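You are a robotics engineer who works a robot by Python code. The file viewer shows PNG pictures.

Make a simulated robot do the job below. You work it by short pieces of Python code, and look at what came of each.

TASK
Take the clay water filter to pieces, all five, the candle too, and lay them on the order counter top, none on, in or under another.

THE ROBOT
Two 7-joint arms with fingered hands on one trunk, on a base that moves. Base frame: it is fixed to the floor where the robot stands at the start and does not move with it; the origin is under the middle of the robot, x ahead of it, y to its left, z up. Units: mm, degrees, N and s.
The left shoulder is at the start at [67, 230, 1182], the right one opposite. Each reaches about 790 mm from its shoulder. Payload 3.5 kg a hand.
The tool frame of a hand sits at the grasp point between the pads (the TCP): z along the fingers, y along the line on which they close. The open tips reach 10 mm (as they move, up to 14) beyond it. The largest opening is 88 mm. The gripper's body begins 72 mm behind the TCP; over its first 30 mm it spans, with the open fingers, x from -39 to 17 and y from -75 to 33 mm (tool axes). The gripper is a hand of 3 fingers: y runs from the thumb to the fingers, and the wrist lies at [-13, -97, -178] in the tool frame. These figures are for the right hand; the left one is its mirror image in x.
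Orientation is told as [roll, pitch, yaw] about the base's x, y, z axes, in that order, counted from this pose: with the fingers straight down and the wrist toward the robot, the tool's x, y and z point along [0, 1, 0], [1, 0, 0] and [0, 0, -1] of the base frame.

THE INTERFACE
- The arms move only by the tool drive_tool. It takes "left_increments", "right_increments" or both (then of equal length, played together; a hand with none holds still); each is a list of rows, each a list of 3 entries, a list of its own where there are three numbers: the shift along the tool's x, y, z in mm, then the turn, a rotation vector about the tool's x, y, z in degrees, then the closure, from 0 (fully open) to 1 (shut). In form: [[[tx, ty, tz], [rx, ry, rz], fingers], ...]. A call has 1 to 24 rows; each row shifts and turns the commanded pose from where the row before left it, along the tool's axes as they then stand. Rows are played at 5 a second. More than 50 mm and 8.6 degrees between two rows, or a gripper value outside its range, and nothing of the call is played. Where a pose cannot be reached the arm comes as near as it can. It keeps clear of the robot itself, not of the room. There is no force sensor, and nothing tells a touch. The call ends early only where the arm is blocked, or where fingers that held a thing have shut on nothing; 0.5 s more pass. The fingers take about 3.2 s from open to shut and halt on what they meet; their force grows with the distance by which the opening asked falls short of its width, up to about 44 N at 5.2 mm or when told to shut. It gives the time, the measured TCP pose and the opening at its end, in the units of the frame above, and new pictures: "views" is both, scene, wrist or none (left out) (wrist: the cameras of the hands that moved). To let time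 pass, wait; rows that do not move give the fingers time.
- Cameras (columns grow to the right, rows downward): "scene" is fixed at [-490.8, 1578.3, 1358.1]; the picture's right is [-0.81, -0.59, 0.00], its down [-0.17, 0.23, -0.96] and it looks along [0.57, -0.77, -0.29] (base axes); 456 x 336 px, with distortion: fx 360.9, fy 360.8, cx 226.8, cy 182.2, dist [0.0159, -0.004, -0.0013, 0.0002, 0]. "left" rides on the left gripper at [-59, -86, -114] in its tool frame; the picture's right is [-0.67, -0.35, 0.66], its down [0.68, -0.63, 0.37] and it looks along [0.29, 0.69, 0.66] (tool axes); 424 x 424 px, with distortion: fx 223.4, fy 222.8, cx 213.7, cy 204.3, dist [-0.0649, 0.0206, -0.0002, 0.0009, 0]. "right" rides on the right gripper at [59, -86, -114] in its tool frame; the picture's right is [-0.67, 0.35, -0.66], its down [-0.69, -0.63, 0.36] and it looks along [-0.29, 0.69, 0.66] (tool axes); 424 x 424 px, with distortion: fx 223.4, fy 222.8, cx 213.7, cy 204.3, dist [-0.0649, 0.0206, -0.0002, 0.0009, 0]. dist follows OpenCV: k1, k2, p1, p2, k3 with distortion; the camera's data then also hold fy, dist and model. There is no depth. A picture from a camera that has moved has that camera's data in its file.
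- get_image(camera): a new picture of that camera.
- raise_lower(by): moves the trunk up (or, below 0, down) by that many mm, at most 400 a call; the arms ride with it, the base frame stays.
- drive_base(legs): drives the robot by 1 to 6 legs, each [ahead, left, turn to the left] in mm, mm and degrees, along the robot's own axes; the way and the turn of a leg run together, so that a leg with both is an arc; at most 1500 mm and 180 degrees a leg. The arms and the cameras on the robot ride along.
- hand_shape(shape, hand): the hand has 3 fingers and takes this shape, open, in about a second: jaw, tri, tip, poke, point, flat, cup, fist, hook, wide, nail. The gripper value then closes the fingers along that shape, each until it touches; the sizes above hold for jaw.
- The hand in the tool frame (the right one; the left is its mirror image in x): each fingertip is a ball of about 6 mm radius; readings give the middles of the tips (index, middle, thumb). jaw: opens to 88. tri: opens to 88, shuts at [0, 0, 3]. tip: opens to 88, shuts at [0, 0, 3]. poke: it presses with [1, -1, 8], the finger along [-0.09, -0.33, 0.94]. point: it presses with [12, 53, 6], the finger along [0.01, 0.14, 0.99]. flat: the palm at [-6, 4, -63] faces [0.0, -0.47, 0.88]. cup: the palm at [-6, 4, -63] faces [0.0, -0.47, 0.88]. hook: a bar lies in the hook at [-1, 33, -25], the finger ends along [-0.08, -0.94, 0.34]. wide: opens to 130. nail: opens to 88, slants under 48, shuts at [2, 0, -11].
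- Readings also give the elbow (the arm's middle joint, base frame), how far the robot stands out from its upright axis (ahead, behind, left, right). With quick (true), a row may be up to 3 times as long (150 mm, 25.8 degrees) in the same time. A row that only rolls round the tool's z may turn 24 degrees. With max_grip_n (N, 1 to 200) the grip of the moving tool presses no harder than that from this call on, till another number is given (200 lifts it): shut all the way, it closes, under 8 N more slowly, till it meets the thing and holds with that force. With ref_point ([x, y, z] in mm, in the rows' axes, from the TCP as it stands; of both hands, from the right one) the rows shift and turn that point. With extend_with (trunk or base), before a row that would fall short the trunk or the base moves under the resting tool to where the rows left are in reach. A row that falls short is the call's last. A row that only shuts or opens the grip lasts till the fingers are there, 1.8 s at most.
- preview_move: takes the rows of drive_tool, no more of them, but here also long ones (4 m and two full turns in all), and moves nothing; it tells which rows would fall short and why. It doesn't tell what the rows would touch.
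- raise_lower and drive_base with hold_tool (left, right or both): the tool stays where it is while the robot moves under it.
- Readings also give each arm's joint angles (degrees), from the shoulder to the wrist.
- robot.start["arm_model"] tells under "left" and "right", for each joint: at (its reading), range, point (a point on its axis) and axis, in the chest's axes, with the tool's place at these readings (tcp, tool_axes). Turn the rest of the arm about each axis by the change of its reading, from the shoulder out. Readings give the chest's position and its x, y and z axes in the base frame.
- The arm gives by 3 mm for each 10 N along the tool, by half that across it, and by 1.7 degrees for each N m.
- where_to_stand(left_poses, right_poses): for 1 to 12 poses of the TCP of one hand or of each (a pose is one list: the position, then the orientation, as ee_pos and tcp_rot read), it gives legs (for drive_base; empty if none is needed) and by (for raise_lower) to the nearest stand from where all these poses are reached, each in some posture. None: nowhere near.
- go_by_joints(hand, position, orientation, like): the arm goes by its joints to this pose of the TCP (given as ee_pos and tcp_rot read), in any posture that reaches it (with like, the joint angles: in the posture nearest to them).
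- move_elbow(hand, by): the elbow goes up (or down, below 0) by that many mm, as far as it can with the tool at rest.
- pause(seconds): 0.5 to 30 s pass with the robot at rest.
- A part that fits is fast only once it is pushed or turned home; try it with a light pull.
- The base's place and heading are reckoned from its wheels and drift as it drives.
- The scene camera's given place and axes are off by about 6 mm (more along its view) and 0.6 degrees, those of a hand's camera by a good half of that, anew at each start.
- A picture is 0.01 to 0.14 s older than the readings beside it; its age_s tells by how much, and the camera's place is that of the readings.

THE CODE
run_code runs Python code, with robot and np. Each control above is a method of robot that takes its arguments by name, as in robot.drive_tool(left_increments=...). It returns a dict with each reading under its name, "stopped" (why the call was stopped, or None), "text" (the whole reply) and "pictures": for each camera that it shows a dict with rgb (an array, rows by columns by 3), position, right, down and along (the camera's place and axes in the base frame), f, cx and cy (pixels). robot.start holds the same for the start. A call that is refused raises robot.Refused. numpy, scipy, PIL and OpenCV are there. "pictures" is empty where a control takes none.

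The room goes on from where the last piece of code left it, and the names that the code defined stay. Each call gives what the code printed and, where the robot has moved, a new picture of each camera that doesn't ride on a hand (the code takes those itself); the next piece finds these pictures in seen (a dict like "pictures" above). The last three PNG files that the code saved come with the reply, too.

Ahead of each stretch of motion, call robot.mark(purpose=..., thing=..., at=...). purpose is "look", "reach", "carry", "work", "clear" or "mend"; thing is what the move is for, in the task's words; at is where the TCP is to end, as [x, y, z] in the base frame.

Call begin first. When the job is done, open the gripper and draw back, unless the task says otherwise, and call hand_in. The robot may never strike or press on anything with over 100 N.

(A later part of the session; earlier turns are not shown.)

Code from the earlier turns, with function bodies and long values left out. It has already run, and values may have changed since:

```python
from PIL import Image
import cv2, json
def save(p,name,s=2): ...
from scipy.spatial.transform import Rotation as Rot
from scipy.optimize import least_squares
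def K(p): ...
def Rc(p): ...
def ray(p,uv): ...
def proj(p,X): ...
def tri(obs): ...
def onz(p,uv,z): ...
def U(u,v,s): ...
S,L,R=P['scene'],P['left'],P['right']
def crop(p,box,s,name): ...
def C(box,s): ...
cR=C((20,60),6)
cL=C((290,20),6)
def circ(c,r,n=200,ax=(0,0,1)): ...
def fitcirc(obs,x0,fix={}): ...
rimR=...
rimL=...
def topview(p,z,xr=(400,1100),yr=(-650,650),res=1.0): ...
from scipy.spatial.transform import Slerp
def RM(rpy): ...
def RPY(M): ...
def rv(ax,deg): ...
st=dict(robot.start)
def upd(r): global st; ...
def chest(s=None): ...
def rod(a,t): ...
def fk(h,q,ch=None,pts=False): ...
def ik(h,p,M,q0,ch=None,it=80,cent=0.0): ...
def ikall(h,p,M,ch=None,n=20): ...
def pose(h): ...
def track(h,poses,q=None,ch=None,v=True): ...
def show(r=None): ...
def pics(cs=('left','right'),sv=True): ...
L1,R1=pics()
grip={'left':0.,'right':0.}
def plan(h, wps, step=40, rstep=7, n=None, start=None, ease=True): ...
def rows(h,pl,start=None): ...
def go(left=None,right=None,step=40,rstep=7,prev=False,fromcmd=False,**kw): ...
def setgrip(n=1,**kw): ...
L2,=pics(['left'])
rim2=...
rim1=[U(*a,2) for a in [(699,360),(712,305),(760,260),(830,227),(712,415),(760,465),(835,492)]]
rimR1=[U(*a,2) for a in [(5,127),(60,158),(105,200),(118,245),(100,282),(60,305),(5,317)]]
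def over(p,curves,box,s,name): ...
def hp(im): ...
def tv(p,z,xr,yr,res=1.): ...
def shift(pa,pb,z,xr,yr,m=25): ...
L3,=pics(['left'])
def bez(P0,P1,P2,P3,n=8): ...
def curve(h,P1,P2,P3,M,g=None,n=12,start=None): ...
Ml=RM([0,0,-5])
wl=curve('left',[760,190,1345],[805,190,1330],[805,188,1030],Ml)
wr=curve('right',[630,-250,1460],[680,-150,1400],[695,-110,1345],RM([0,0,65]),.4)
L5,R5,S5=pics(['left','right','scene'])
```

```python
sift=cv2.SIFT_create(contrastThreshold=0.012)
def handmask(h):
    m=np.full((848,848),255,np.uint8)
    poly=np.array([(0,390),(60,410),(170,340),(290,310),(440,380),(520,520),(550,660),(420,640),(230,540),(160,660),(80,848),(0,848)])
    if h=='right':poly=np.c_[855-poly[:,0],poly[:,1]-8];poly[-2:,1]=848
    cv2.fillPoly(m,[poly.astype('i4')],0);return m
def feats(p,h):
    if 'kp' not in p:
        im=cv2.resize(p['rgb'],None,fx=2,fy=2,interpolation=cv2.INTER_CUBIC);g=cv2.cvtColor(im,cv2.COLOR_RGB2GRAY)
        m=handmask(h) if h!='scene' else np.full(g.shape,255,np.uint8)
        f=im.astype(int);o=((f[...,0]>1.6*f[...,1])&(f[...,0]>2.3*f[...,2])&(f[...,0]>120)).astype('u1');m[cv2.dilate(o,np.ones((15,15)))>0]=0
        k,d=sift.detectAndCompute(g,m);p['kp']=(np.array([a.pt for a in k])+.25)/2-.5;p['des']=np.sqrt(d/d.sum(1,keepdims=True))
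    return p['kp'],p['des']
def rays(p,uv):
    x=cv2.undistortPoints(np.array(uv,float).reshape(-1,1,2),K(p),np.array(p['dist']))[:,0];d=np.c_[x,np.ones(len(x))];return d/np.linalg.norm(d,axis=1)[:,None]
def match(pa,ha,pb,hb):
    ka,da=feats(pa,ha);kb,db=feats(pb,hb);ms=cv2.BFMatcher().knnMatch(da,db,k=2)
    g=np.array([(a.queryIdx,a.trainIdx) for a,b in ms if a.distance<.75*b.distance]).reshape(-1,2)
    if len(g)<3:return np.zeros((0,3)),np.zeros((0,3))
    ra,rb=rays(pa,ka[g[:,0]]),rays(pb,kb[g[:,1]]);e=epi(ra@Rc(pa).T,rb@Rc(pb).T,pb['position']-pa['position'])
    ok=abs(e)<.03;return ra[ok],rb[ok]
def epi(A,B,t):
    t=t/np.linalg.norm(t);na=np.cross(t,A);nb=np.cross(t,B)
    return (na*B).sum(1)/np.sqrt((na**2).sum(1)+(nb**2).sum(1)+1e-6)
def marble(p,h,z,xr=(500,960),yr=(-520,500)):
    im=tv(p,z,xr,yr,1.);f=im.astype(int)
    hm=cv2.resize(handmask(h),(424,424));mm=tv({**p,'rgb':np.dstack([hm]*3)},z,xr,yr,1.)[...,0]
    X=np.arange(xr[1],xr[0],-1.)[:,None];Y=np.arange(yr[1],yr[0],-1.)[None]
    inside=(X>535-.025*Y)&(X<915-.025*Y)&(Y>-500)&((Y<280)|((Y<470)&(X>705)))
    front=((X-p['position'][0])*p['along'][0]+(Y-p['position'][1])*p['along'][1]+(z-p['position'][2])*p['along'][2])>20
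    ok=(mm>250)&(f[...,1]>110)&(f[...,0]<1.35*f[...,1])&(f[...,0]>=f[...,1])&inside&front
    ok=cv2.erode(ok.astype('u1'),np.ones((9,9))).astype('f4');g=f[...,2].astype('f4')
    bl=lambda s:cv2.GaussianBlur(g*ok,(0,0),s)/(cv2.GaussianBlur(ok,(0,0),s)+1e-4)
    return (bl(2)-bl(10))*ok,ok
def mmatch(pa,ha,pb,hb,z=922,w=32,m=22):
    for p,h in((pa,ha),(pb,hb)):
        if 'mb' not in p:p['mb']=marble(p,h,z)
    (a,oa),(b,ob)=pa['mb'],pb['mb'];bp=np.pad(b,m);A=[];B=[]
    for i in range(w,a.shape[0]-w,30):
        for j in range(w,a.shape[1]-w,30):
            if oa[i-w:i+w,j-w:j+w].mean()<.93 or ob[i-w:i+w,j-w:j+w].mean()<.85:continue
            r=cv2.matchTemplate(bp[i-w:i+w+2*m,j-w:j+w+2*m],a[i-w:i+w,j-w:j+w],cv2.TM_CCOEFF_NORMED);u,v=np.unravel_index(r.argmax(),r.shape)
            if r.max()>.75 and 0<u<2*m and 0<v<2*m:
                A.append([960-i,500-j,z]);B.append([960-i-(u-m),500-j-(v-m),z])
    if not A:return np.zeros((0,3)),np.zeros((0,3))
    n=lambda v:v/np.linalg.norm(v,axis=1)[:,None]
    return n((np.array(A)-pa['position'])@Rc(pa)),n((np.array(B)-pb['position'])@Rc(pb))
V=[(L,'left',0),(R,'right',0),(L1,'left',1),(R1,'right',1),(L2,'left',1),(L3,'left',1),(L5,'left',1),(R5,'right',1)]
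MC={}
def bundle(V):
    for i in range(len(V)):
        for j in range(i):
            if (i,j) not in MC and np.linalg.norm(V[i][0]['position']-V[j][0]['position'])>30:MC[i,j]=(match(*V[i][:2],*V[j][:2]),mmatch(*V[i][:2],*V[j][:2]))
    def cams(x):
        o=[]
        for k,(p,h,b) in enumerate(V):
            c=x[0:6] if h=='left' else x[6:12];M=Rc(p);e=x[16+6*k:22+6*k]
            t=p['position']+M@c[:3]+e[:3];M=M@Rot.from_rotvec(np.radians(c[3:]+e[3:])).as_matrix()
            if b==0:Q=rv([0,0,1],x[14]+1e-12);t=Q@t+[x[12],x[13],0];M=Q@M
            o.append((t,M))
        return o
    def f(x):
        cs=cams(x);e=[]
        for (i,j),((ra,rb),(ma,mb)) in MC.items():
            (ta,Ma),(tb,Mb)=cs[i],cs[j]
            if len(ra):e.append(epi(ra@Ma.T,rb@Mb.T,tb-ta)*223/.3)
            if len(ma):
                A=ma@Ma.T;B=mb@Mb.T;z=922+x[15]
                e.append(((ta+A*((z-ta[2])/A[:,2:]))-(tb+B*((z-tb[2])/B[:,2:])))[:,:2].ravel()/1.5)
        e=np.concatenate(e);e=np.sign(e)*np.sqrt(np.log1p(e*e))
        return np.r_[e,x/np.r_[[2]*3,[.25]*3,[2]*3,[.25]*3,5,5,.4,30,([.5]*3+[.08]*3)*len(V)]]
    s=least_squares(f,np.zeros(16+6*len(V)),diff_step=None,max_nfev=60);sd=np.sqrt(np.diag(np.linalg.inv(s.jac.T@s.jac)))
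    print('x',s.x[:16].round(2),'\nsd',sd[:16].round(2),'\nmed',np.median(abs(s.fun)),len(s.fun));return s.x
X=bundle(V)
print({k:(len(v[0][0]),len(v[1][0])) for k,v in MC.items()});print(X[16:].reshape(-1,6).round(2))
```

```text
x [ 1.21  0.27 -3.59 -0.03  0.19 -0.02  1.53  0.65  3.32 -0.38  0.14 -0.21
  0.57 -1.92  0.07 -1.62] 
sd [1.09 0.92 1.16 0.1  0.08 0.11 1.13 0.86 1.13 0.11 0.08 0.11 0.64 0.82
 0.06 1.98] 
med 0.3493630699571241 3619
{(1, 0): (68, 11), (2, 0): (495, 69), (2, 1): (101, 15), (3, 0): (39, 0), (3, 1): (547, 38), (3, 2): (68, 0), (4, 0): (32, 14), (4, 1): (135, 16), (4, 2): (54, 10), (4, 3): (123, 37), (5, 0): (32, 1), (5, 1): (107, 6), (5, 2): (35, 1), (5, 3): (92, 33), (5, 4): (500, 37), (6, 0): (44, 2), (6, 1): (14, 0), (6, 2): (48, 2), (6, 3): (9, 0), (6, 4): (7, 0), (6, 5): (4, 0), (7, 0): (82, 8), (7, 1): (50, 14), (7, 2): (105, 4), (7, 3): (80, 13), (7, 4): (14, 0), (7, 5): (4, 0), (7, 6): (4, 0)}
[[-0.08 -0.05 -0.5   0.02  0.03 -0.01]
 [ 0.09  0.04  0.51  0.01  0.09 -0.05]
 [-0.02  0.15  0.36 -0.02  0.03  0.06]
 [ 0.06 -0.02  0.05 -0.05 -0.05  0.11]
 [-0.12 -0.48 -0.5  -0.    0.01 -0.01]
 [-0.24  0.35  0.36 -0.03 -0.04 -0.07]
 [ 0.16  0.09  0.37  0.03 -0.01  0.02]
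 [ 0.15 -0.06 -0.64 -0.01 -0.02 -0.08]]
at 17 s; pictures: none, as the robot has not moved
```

```python
def cor(p,h,b=1):
    c=X[0:6] if h=='left' else X[6:12];M=Rc(p);t=p['position']+M@c[:3];M=M@Rot.from_rotvec(np.radians(c[3:])).as_matrix()
    if b==0:Q=rv([0,0,1],X[14]);t=Q@t+[X[12],X[13],0];M=Q@M
    q={k:v for k,v in p.items() if k not in('kp','des','mb')};q.update(position=t,right=M[:,0],down=M[:,1],along=M[:,2],raw=p);return q
def pics(cs=('left','right'),sv=True):
    o=[]
    for c in cs:
        r=robot.get_image(camera=c);p=r['pictures'][c]
        if c!='scene':p=cor(p,c);p['tool']=pose(c)
        o.append(p)
        if sv:save(p,c+'.png',3 if c=='scene' else 2)
    return o
Lc,Rc0,L2c,L3c,L5c,R5c,L1c,R1c=cor(L,'left',0),cor(R,'right',0),cor(L2,'left'),cor(L3,'left'),cor(L5,'left'),cor(R5,'right'),cor(L1,'left'),cor(R1,'right')
print('knob',tri([(L2c,U(502,494,2)),(Lc,cL(377,197)),(Rc0,cR(620,185)),(L3c,U(426,480,2))]))
print('lid',fitcirc([(L2c,rim2),(L1c,rim1),(R1c,rimR1),(Lc,rimL),(Rc0,rimR)],[700,-40,1251,85]))
c5=C((20,140),5)
ro=[c5(*a) for a in [(231,370),(255,230),(330,125),(430,68),(540,44),(800,135),(900,260),(968,480),(940,610),(640,794),(520,775),(400,715),(300,600),(250,490)]]
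ri=[c5(*a) for a in [(296,360),(320,230),(400,135),(500,90),(590,81),(700,103),(800,165),(890,280),(938,450),(915,590),(860,665),(740,735),(650,742),(520,712),(400,620),(320,480)]]
print('outer',fitcirc([(R5c,ro)],[704,-50,1248,86],{3:86}));print('inner',fitcirc([(R5c,ri)],[704,-50,1248,76],{2:1247}))
ct=[c5(*a) for a in [(531,415),(550,362),(605,341),(665,367),(697,435),(675,492),(625,509),(560,478)]]
for z in (1190,1200,1210,1220):print('candle top',fitcirc([(R5c,ct)],[704,-50,z,26],{2:z})[0])
fl=[c5(*a) for a in [(320,358),(370,338),(430,330),(500,342),(657,560),(645,630),(610,685),(570,718)]]
for z in (1080,1090,1100,1110):print('floor',fitcirc([(R5c,fl)],[704,-50,z,66],{2:z})[0])
cb=[c5(*a) for a in [(425,445),(398,470),(388,515),(405,570),(450,603),(500,603)]]
for z in (1090,1100,1110):print('collar',fitcirc([(R5c,cb)],[704,-50,z,26],{2:z})[0])
```

```text
knob (array([ 702.9,  -51.1, 1293. ]), [1.0, 1.4, 0.9, 1.0])
lid (array([ 701.8,  -50.6, 1248.5,   87.3]), array([0.4, 1.1, 0.2, 0.5, 0.1, 0.6, 0.7, 1.5, 1.1, 0.1, 2.3, 1.9, 0.4,
       0.4, 0.1, 0.2, 1.3, 2. , 1.2, 0.9, 1.1, 0.2, 0.7, 0.8, 0.8, 0.8,
       0.9, 0.3, 0.2, 1.2, 0.7, 0.4, 0.2, 0.2, 0.2, 0.1, 0.8, 1.4, 0.1,
       0.1, 0.5, 0.3, 0.4, 0.7, 0.3, 0.3, 0.6, 0.6, 0.3, 0.1, 0.8, 0.2,
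       0.8, 0.1, 0.8]))
outer (array([ 700. ,  -53.4, 1247.4,   85.5]), array([ 0.5,  0.4,  0.2,  0.6,  0.1,  0.6,  0.8,  0.5,  0.2,  0.9,  0.2,
        0.9,  0.1,  0.6, -0.5]))
inner (array([ 700.9,  -52.3, 1246.9,   76.3]), array([ 0.3,  0.8,  0.1,  0.5,  0.3,  0.5,  0.4,  0.4,  0.5,  0.5,  0.1,
        0.4,  0.1,  0.5,  0.1,  1. , -0.1]))
candle top [ 711.5  -40.2 1190.    23.6]
candle top [ 707.7  -44.7 1200.    22.7]
candle top [ 703.8  -49.3 1210.    21.8]
candle top [ 699.9  -53.9 1220.    20.9]
floor [ 707.5  -46.5 1080.    72.6]
floor [ 705.   -49.4 1090.    70.6]
floor [ 702.2  -52.6 1100.    68.7]
floor [ 699.6  -55.6 1110.    66.8]
collar [ 710.5  -41.6 1090.    29.4]
collar [ 707.6  -45.  1100.    28.5]
collar [ 704.8  -48.3 1110.    27.7]
at 17 s; pictures: none, as the robot has not moved
```

```python
robot.mark(purpose='carry',thing='lid of the clay water filter',at=[808,188,963])
r=go(left=[([808,188,974],Ml)],step=22);show()
r=go(left=[([808,188,962],Ml)],step=5,fromcmd=True);show();print(st['left_fingertips'])
L6,S6=pics(['left','scene']);crop(S6,(130,90,270,190),7,'scene.png')
```

```text
t 18.3 stop None base [191.3, -79.2, 0.2] chest [167.2, -79.1, 1304.5] [-381.0, 74.0]
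  left [808.6, 189.0, 973.8] [0.2, 0.0, -5.1] gap 17.1 q [57.0, 47.7, -61.6, 68.8, 68.2, -54.0, 49.2] elb [451.5, 323.6, 1217.0]
  right [694.6, -111.1, 1345.7] [0.0, 0.1, 65.0] gap 52.2 q [99.6, 45.8, -59.4, 78.1, 132.6, -88.8, 18.9] elb [492.4, -412.6, 1414.1]
t 19.5 stop None base [191.3, -79.1, 0.2] chest [166.5, -80.5, 1305.7] [-381.0, 74.0]
  left [808.1, 187.1, 967.0] [-0.2, -0.1, -5.0] gap 17.4 q [56.6, 46.7, -61.6, 67.1, 67.9, -52.8, 48.3] elb [451.5, 320.9, 1214.0]
  right [693.7, -111.4, 1345.4] [0.0, 0.1, 65.0] gap 52.2 q [99.5, 45.7, -59.4, 77.8, 132.6, -88.8, 18.8] elb [496.7, -411.4, 1413.5]
[[-6.3, 17.1, 4.0], [8.4, 14.0, 3.8], [-1.2, -23.0, 2.5]]
at 20 s; pictures: scene, left.png, scene.png
```

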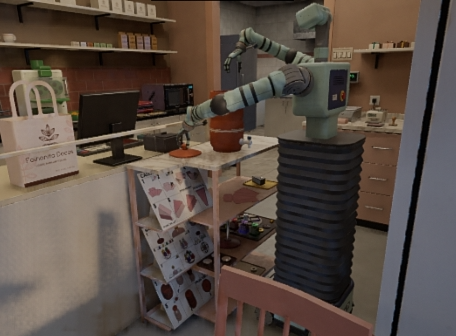

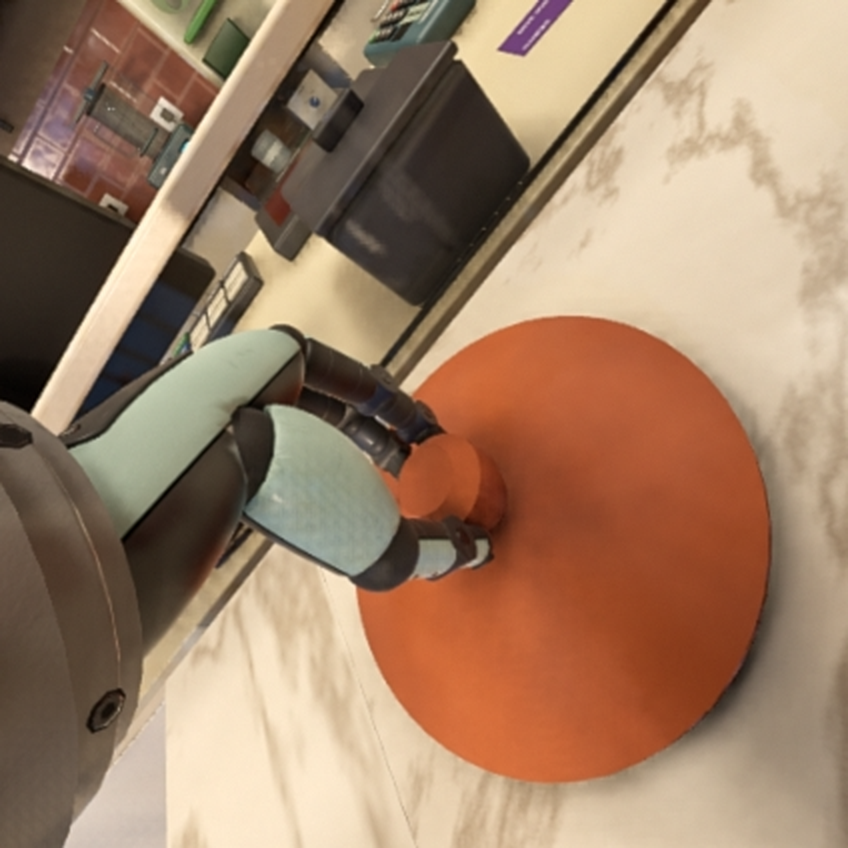

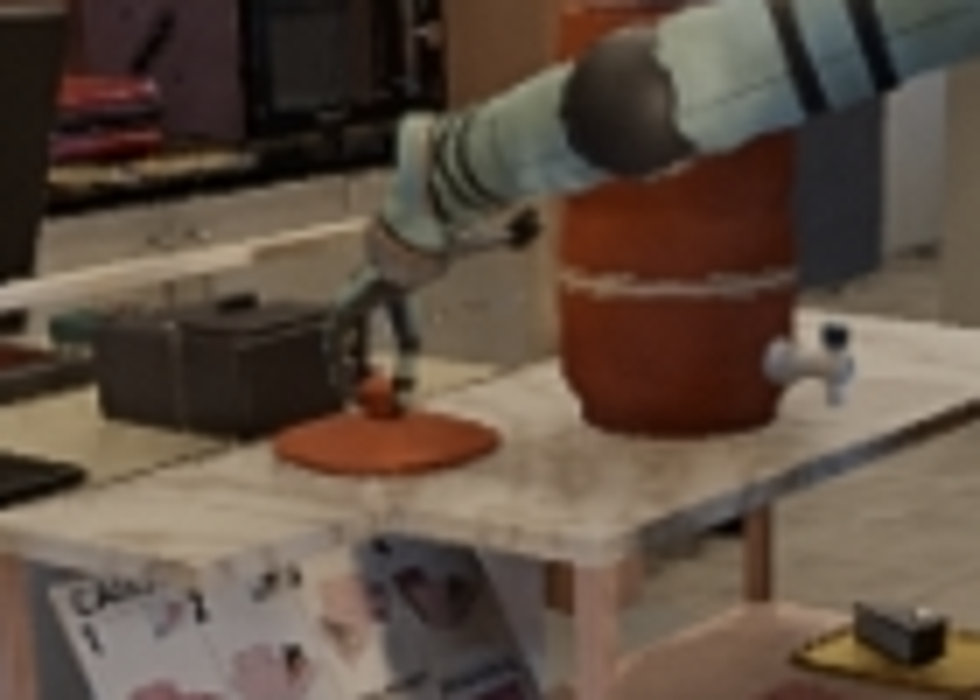

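```python
robot.mark(purpose='clear',thing='lid of the clay water filter',at=[750,175,1040])
r=setgrip(left=.4);show()
r=go(left=[([808,187,1005],RM([0,0,-10]),.4),([790,185,1025],RM([0,0,-35]),.42),([750,175,1040],RM([0,0,-75]),.45)],step=30);show()
L7,S7=pics(['left','scene']);crop(S7,(130,70,270,190),7,'scene.png')
```

```text
t 21.6 stop None base [191.3, -79.2, 0.2] chest [167.0, -80.6, 1305.7] [-381.0, 74.0]
  left [808.0, 187.9, 961.9] [-0.2, 0.0, -5.0] gap 52.5 q [56.3, 46.5, -61.7, 66.8, 67.7, -52.3, 47.9] elb [454.0, 321.7, 1212.0]
  right [694.0, -111.6, 1345.3] [0.0, 0.1, 65.0] gap 52.2 q [99.5, 45.8, -59.4, 77.9, 132.6, -88.8, 18.8] elb [492.6, -413.1, 1417.2]
t 24.4 stop None base [191.3, -79.2, 0.2] chest [166.3, -80.8, 1304.8] [-381.0, 74.0]
  left [748.0, 174.1, 1040.9] [0.2, -0.3, -74.9] gap 49.3 q [57.7, 49.8, -48.1, 61.3, 128.2, -83.0, -39.7] elb [451.0, 330.7, 1233.9]
  right [694.0, -111.4, 1345.3] [0.0, 0.1, 65.0] gap 52.2 q [99.4, 45.8, -59.5, 78.0, 132.5, -88.7, 18.8] elb [494.0, -414.6, 1415.3]
at 24 s; pictures: scene, left.png, scene.png
```

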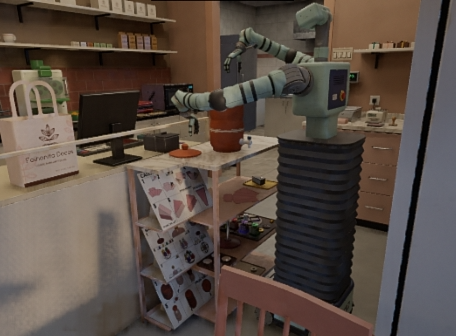

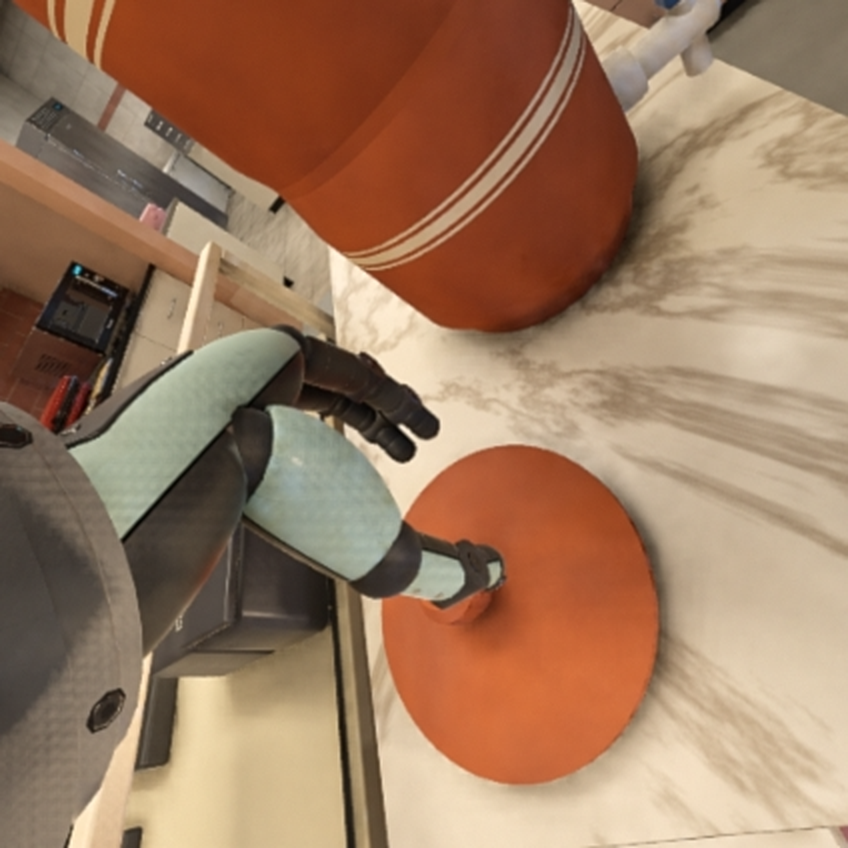

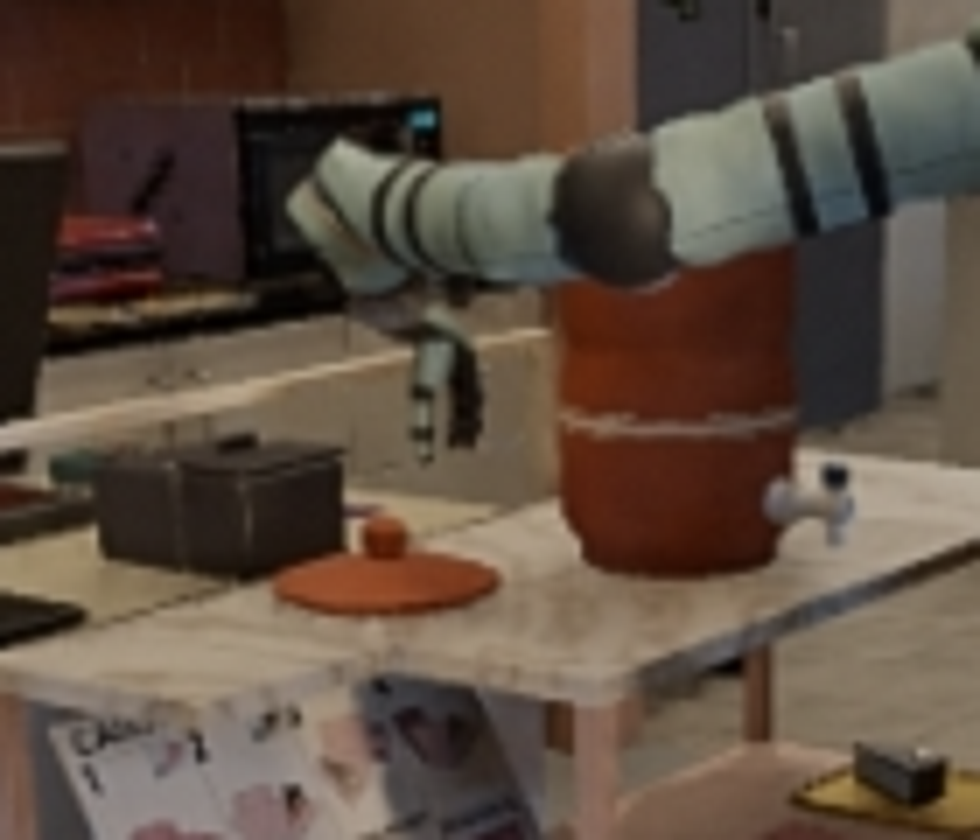

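```python
def avg(c,n=8):
    ps=[pics([c],False)[0] for _ in range(n)];p=dict(ps[0]);p['rgb']=np.mean([q['rgb'] for q in ps],0).round().astype('u1');return p
def look(p,at,fov=40,n=900,up=(0,0,1),gam=1.):
    a=np.array(at,float)-p['position'];a/=np.linalg.norm(a);r=np.cross(a,up);r/=np.linalg.norm(r);d=np.cross(a,r);f=n/2/np.tan(np.radians(fov/2))
    u,v=np.meshgrid(np.arange(n)-n/2,np.arange(n)-n/2);D=(a*f+u[...,None]*r+v[...,None]*d).reshape(-1,3)
    Xc=D@Rc(p);x=Xc[:,0]/Xc[:,2];y=Xc[:,1]/Xc[:,2];r2=x*x+y*y;k1,k2,p1,p2,_=p['dist'];dd=1+k1*r2+k2*r2*r2
    uu=p['f']*(x*dd+2*p1*x*y+p2*(r2+2*x*x))+p['cx'];vv=p['fy']*(y*dd+p1*(r2+2*y*y)+2*p2*x*y)+p['cy'];uu[Xc[:,2]<=0]=-99
    im=cv2.remap(p['rgb'],uu.reshape(n,n).astype('f4'),vv.reshape(n,n).astype('f4'),cv2.INTER_CUBIC)
    im=(255*(im/255.)**gam).astype('u1')
    return dict(rgb=im,position=p['position'],right=r,down=d,along=a,f=f,fy=f,cx=n/2,cy=n/2,dist=np.zeros(5))
L7=avg('left');S7=avg('scene')
v=look(L7,[690,-50,1030],65,gam=.7);save(v,'a.png',1)
v2=look(S7,[690,-50,1080],13,gam=.6);save(v2,'b.png',1)
v3=look(L7,[590,-50,1000],25,gam=.9);save(v3,'c.png',1)
```

```text
at 24 s; pictures: a.png, b.png, c.png
```

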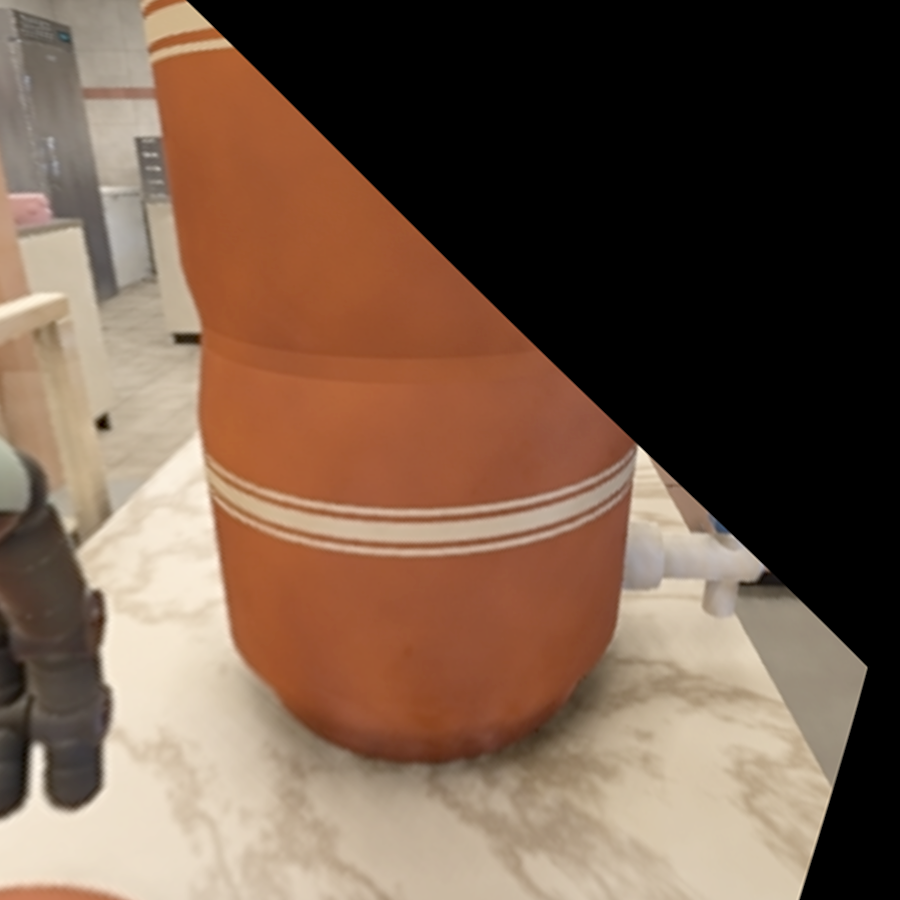

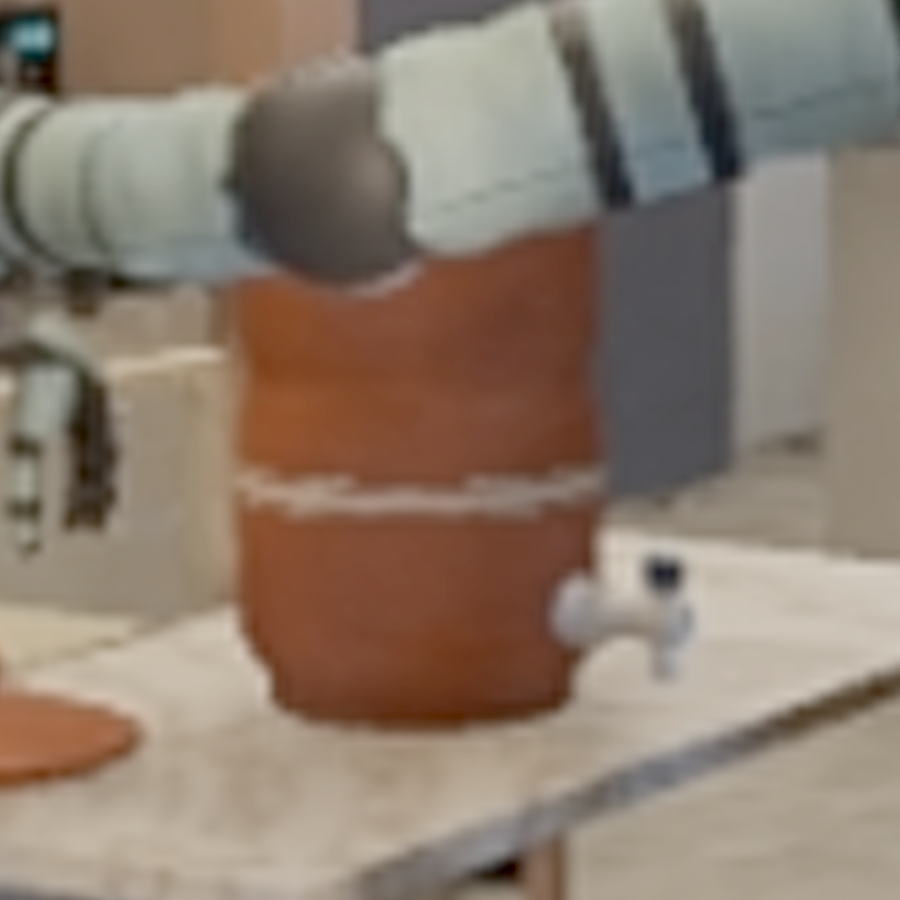

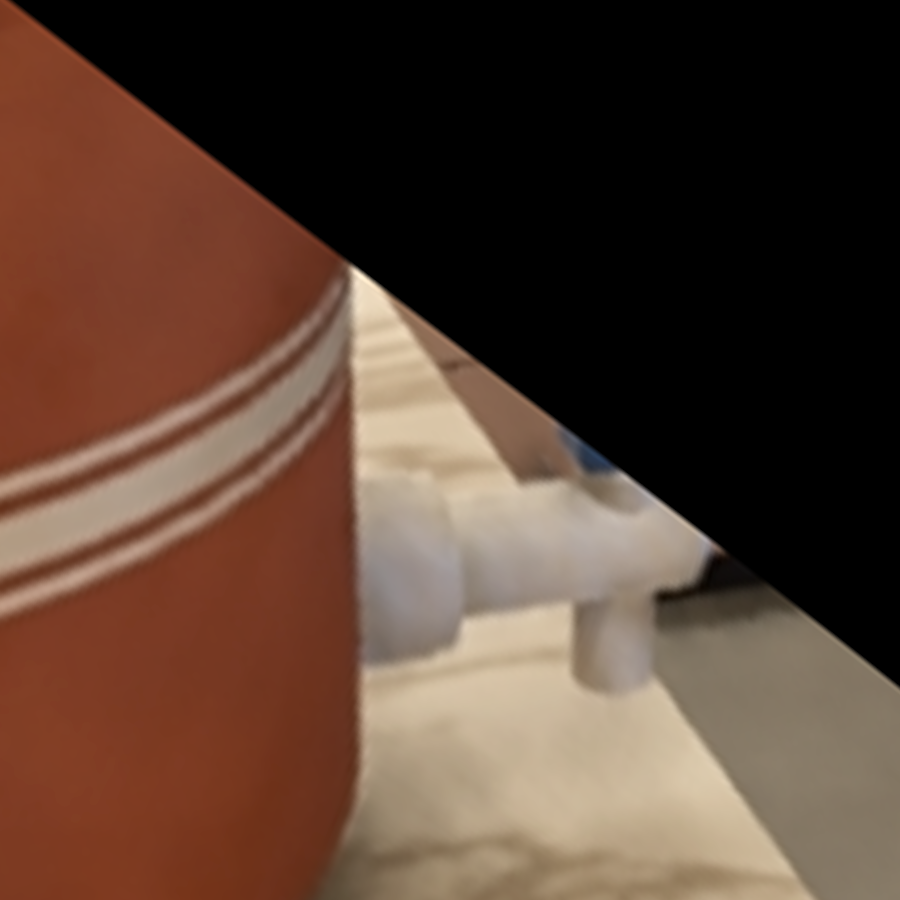

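```python
AX=np.array([702,-52.])
def rimpose(az,z,r=81.5,lean=12,c=AX):
    u=np.array([np.cos(np.radians(az)),np.sin(np.radians(az)),0]);M=RM([0,0,az+180]);M=rv(np.cross([0,0,1],u),lean)@M
    return np.r_[c,z]+r*u,M
pL,ML=rimpose(95,1229)
print(pL,RPY(ML))
track('left',[([720,130,1290],ML),(pL+[0,8,55],ML),(pL,ML),(pL+[0,0,80],ML),(pL+[-40,-250,80],ML),(pL+[-40,-250,-165],ML)])
for y0 in (-20,):
    track('right',[([702,-52,1290],RM([0,0,y0]))]+[([702,-52,1188],RM([0,0,y])) for y in (y0,-50,-80,-20,30,70,110,130,150)])
wl=curve('left',[735,170,1250],pL+[0,70,150],pL+[0,6,48],ML)
for w in wl:print(w[0].round(),round(np.hypot(*(w[0][:2]-AX))))
for y0 in(0,-20,-40):
    go(left=wl+[(pL,ML,.9)],right=[([702,-52,1290],RM([0,0,y0]),.2),([702,-52,1188],RM([0,0,y0]),.2)],prev=True)
```

```text
[ 694.89680697   29.18986789 1229.        ] [ 6.36110936e-15 -1.20000000e+01 -8.50000000e+01]
left [ 720  130 1290] [  0. -12. -85.] q [  73.   52.  -30.   65.  149. -113.  -15.] err 0.0 marg 15 elb [ 473.  323. 1312.]
left [ 695.   37. 1284.] [  0. -12. -85.] q [  71.   45.  -29.   79.  138. -104.   -5.] err 0.0 marg 26 elb [ 487.  298. 1289.]
left [ 695.   29. 1229.] [  0. -12. -85.] q [ 64.  43. -29.  82. 132. -99.  -9.] err 0.0 marg 32 elb [ 480.  299. 1253.]
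left [ 695.   29. 1309.] [  0. -12. -85.] q [  75.   45.  -30.   77.  140. -105.   -3.] err 0.0 marg 24 elb [ 492.  290. 1306.]
left [ 655. -221. 1309.] [  0. -12. -85.] q [ 89.  16. -39.  69. 115. -88.   8.] err 0.0 marg 39 elb [ 524.  126. 1325.]
left [ 655. -221. 1064.] [  0. -12. -85.] q [ 62.  11. -48.  72.  95. -68. -12.] err 0.0 marg 34 elb [ 489.  142. 1177.]
right [ 702  -52 1290] [  0.   0. -20.] q [ 118.   27.  -87.   77.  117. -106.  127.] err 0.0 marg 45 elb [ 490. -293. 1471.]
right [ 702  -52 1188] [  0.   0. -20.] q [ 108.   25.  -90.   83.  105. -101.  133.] err 0.0 marg 39 elb [ 512. -297. 1416.]
right [ 702  -52 1188] [  0.   0. -50.] q [ 116.   14. -101.   66.  128. -111.  157.] err 0.0 marg 15 elb [ 496. -231. 1432.]
right [ 702  -52 1188] [  0.   0. -80.] q [ 120.   -1. -122.   39.  163. -122.  171.] err 3.2 marg 1 elb [ 472. -161. 1412.]
right [ 702  -52 1188] [  0.   0. -20.] q [110.  25. -92.  83. 105. -98. 133.] err 0.0 marg 39 elb [ 510. -295. 1425.]
right [ 702  -52 1188] [ 0.  0. 30.] q [ 89.  35. -70.  91.  90. -80.  72.] err 0.0 marg 53 elb [ 519. -378. 1346.]
right [ 702  -52 1188] [ 0.  0. 70.] q [ 80.  31. -53.  79. 110. -81.  13.] err 0.0 marg 54 elb [ 519. -374. 1295.]
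right [ 702  -52 1188] [  0.   0. 110.] q [  82.   17.  -41.   51.  133. -112.  -25.] err 0.0 marg 31 elb [ 524. -303. 1290.]
right [ 702  -52 1188] [  0.   0. 130.] q [  90.    6.  -29.   25.  137. -136.  -40.] err 0.0 marg 23 elb [ 516. -237. 1322.]
right [ 702  -52 1188] [  0.   0. 150.] q [  99.   -1.   37.    3.   68. -143.  -65.] err 36.0 marg 1 elb [ 508. -220. 1366.]
[ 744.  172. 1091.] 228
[ 740.  167. 1138.] 222
[ 734.  160. 1180.] 214
[ 728.  150. 1218.] 204
[ 722.  140. 1250.] 193
[ 717.  127. 1276.] 180
[ 711.  113. 1295.] 166
[ 706.   99. 1308.] 151
[ 701.   83. 1313.] 135
[ 698.   67. 1309.] 119
[ 696.   51. 1298.] 103
[ 695.   35. 1277.] 87
13 rows every row is in reach
left fingertips at the last pose, as now bent (base frame): [[694.0, -1.0, 1231.0], [708.0, -1.0, 1231.0], [694.0, 59.0, 1218.0]]
right fingertips at the last pose, as now bent (base frame): [[734.0, -45.0, 1186.0], [735.0, -59.0, 1186.0], [669.0, -50.0, 1187.0]]
16 rows every row is in reach
left fingertips at the last pose, as now bent (base frame): [[694.0, -1.0, 1231.0], [708.0, -1.0, 1231.0], [694.0, 59.0, 1219.0]]
right fingertips at the last pose, as now bent (base frame): [[734.0, -57.0, 1186.0], [730.0, -70.0, 1185.0], [671.0, -39.0, 1186.0]]
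19 rows every row is in reach
left fingertips at the last pose, as now bent (base frame): [[694.0, -1.0, 1231.0], [708.0, -1.0, 1231.0], [694.0, 59.0, 1219.0]]
right fingertips at the last pose, as now bent (base frame): [[729.0, -67.0, 1186.0], [721.0, -78.0, 1186.0], [676.0, -29.0, 1187.0]]
at 24 s; pictures: scene
```

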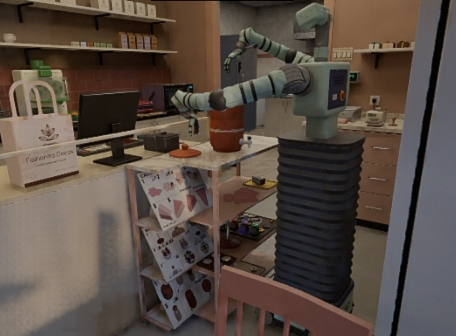

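```python
robot.mark(purpose='reach',thing='candle and rim of the upper pot',at=[702,-52,1188])
wl=curve('left',[735,170,1250],pL+[0,70,150],pL+[0,6,48],ML,.55)
Mc=RM([0,0,-10])
wr=curve('right',[700,-90,1335],[702,-55,1320],[702,-52,1275],Mc,.15)
r=go(left=wl,right=wr,step=36);show()
L8,R8,S8=pics(['left','right','scene']);crop(S8,(160,20,300,160),7,'scene.png')
```

```text
t 27.4 stop None base [191.3, -79.1, 0.2] chest [165.8, -80.4, 1305.0] [-381.0, 74.0]
  left [697.8, 35.6, 1276.0] [-0.2, -11.8, -84.9] gap 38.4 q [76.8, 52.5, -44.8, 79.8, 143.7, -90.3, -14.8] elb [477.2, 318.7, 1326.1]
  right [701.2, -52.5, 1277.0] [0.3, -0.1, -10.0] gap 73.6 q [119.4, 31.1, -92.1, 83.2, 112.7, -92.9, 115.8] elb [485.1, -308.7, 1481.8]
at 27 s; pictures: scene, left.png, right.png, scene.png
```

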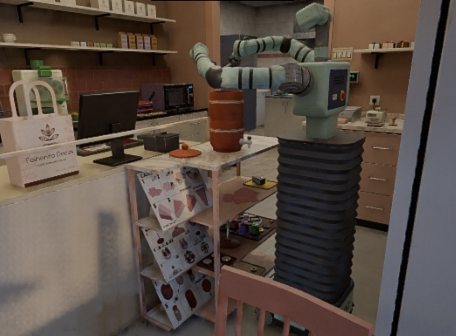

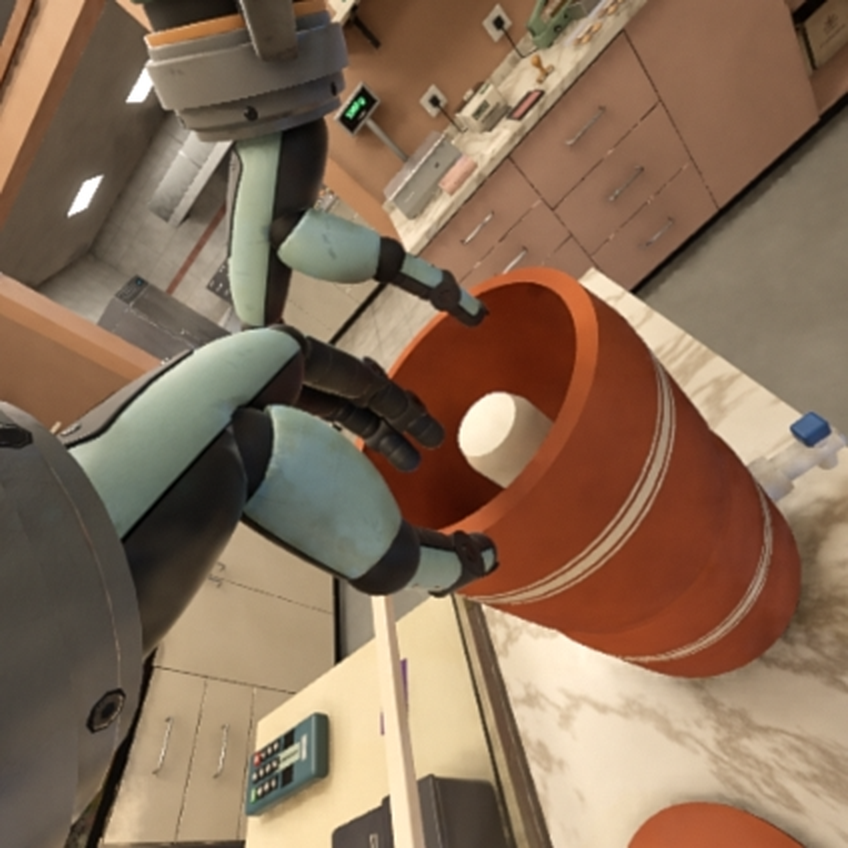

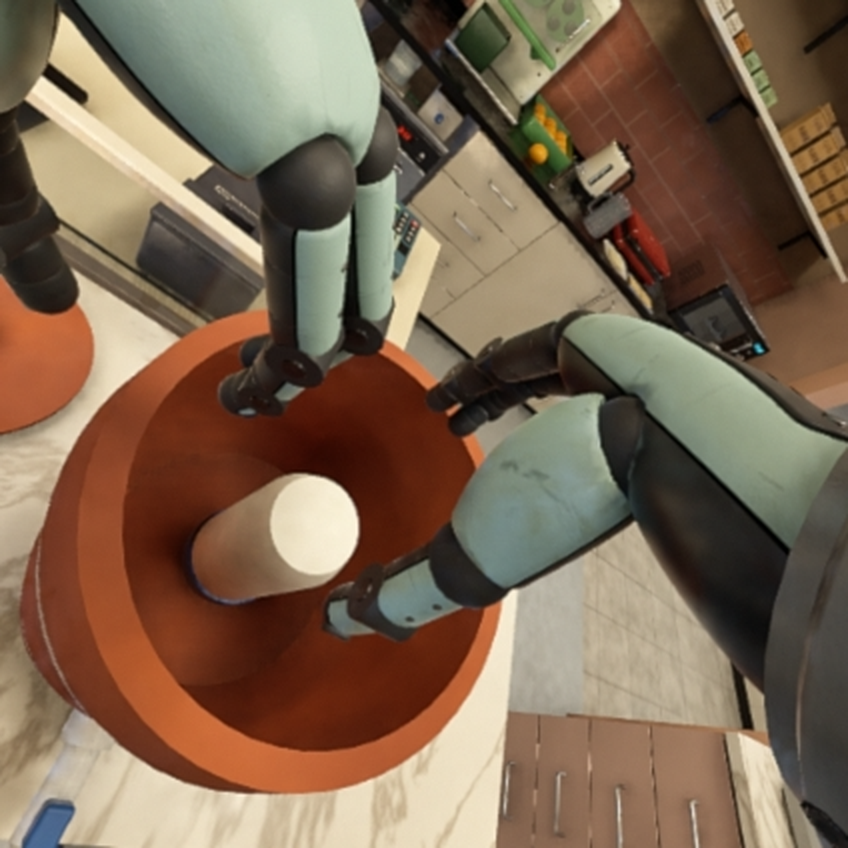

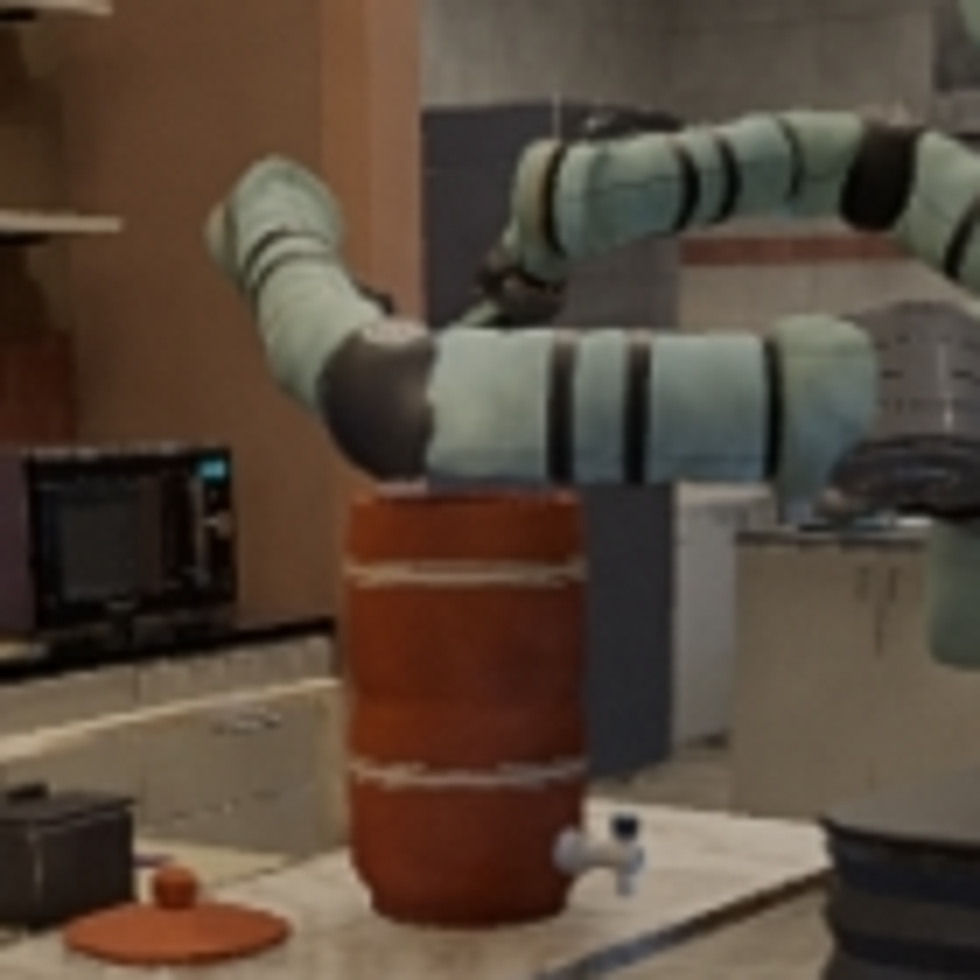

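```python
ct8=[U(*a,2) for a in [(270,520),(280,490),(310,475),(342,487),(359,525),(347,562),(320,576),(285,560)]]
ctl=[U(*a,2) for a in [(458,436),(470,407),(497,392),(516,403),(513,428),(495,450),(473,456)]]
print(fitcirc([(R5c,ct),(R8,ct8),(L8,ctl)],[702,-52,1215,21]))
print(fitcirc([(R5c,ct),(R8,ct8)],[702,-52,1215,21]))
ri8=[U(*a,2) for a in [(122,530),(135,445),(175,383),(225,350),(133,615),(175,680),(240,732),(310,751),(380,738),(440,692),(473,630),(440,415),(400,368)]]
ril=[U(*a,2) for a in [(525,281),(560,297),(576,345),(565,400),(540,450),(500,492),(460,520),(480,295),(430,335)]]
print(fitcirc([(R5c,ri),(R8,ri8),(L8,ril)],[702,-52,1247,76]))
save(look(L8,[580,-50,990],18),'a.png',1);save(look(R8,[702,-52,1130],35,gam=.6),'b.png',1)
```

```text
(array([ 702.1,  -52.2, 1213.4,   21.5]), array([0.5, 0.5, 0.8, 0.6, 0.5, 0.1, 1. , 1.6, 1.5, 0.9, 0.6, 0.3, 0.9,
       1.4, 1.1, 0.9, 0.6, 0.5, 1.4, 0.6, 1.6, 1.6, 0.4]))
(array([ 701. ,  -52.2, 1216.4,   21.2]), array([0.1, 0.1, 0.1, 0.2, 0.2, 0.6, 0.1, 0.6, 0.1, 0.4, 0.1, 0.2, 0.3,
       0.2, 0.5, 0.4]))
(array([ 701.4,  -51.9, 1243.6,   76.4]), array([0.6, 0.9, 0.8, 0.5, 0.9, 1.8, 1.7, 0.9, 0.8, 1.5, 0.8, 0.5, 0.3,
       0.1, 0.8, 1.6, 1.7, 0.2, 0.3, 1.7, 0.8, 0.9, 0.2, 1.2, 1.9, 1.5,
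       0.1, 1.6, 0.4, 1.3, 2.2, 0.8, 0.4, 1.6, 0.6, 0.5, 2. , 2.7]))
at 27 s; pictures: a.png, b.png
```

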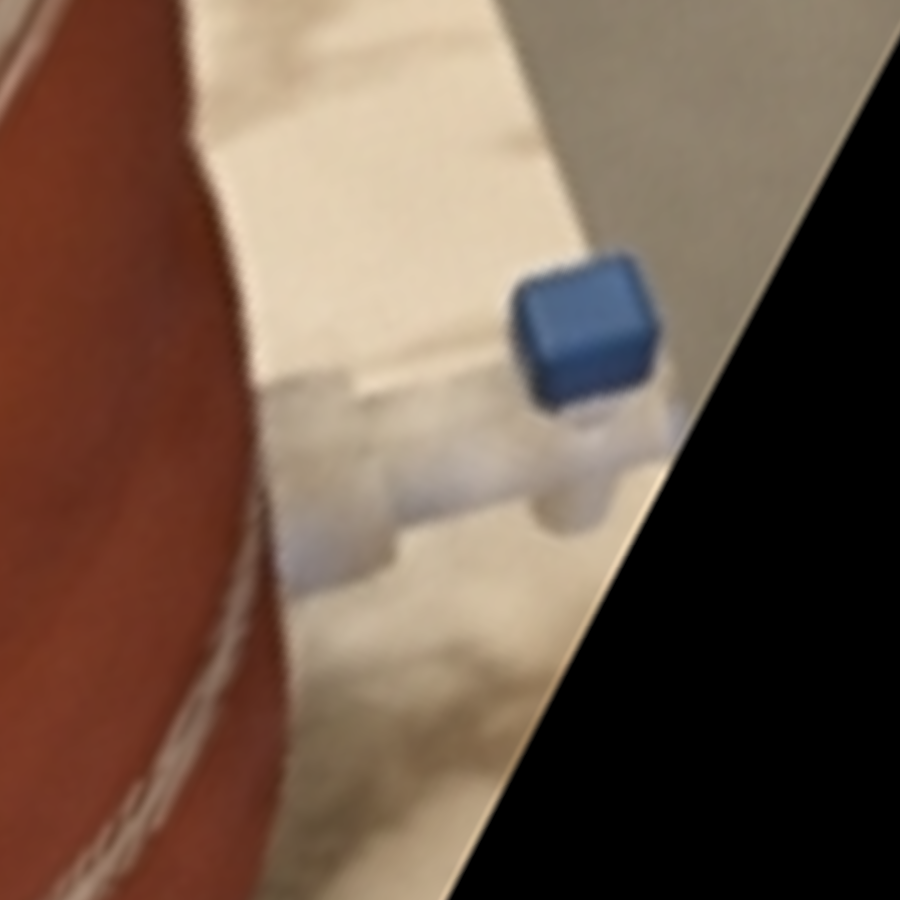

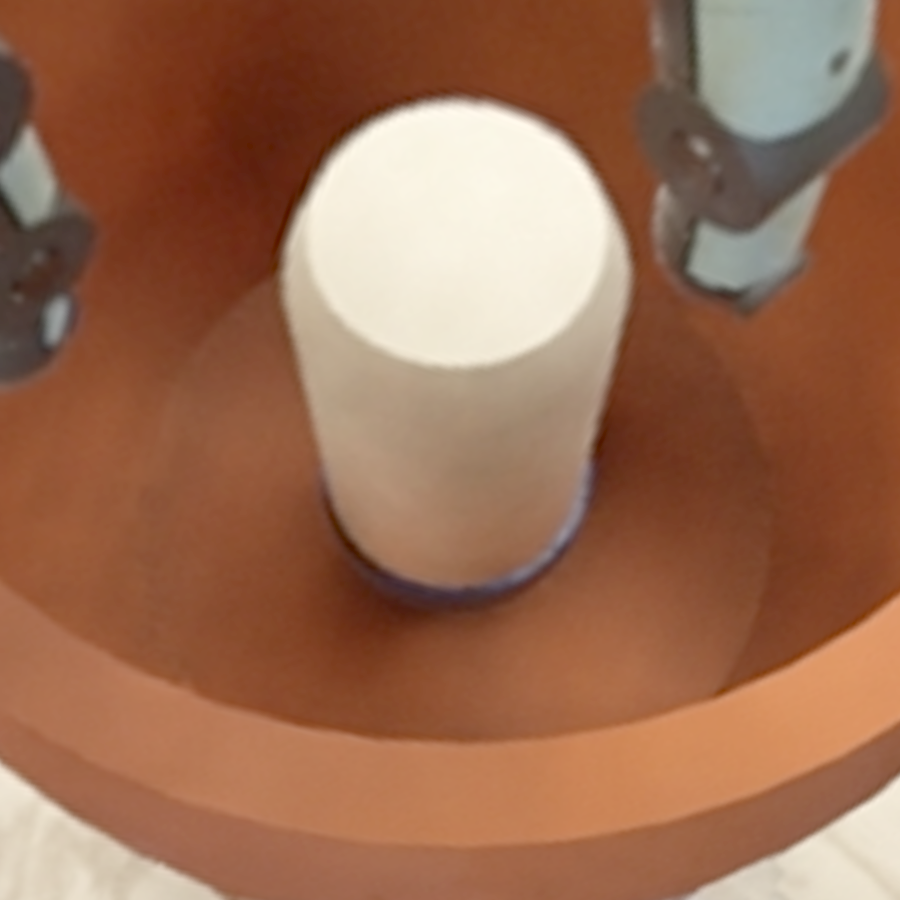

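```python
AX=np.array([701.5,-52.])
pL,ML=rimpose(95,1226,83,12,AX)
pC=np.r_[AX,1186]+Mc[:,0]*1
robot.mark(purpose='reach',thing='candle and rim of the upper pot',at=pC.round().tolist())
r=go(left=[(pL+[0,2,20],ML,.58),(pL,ML,.62)],right=[(pC+[0,0,50],Mc,.15),(pC,Mc,.15)],step=22);show()
L9,R9=pics()
```

```text
t 29.7 stop None base [191.3, -79.2, 0.2] chest [166.0, -79.8, 1307.0] [-381.0, 74.0]
  left [694.6, 30.3, 1225.3] [-0.2, -11.8, -84.9] gap 34.9 q [70.4, 51.6, -44.7, 83.7, 138.3, -85.1, -17.9] elb [473.2, 324.6, 1295.3]
  right [702.1, -48.3, 1185.0] [0.0, 0.0, -10.0] gap 73.6 q [112.8, 27.4, -97.5, 87.0, 102.0, -85.4, 122.0] elb [501.7, -300.6, 1443.5]
at 30 s; pictures: scene, left.png, right.png
```

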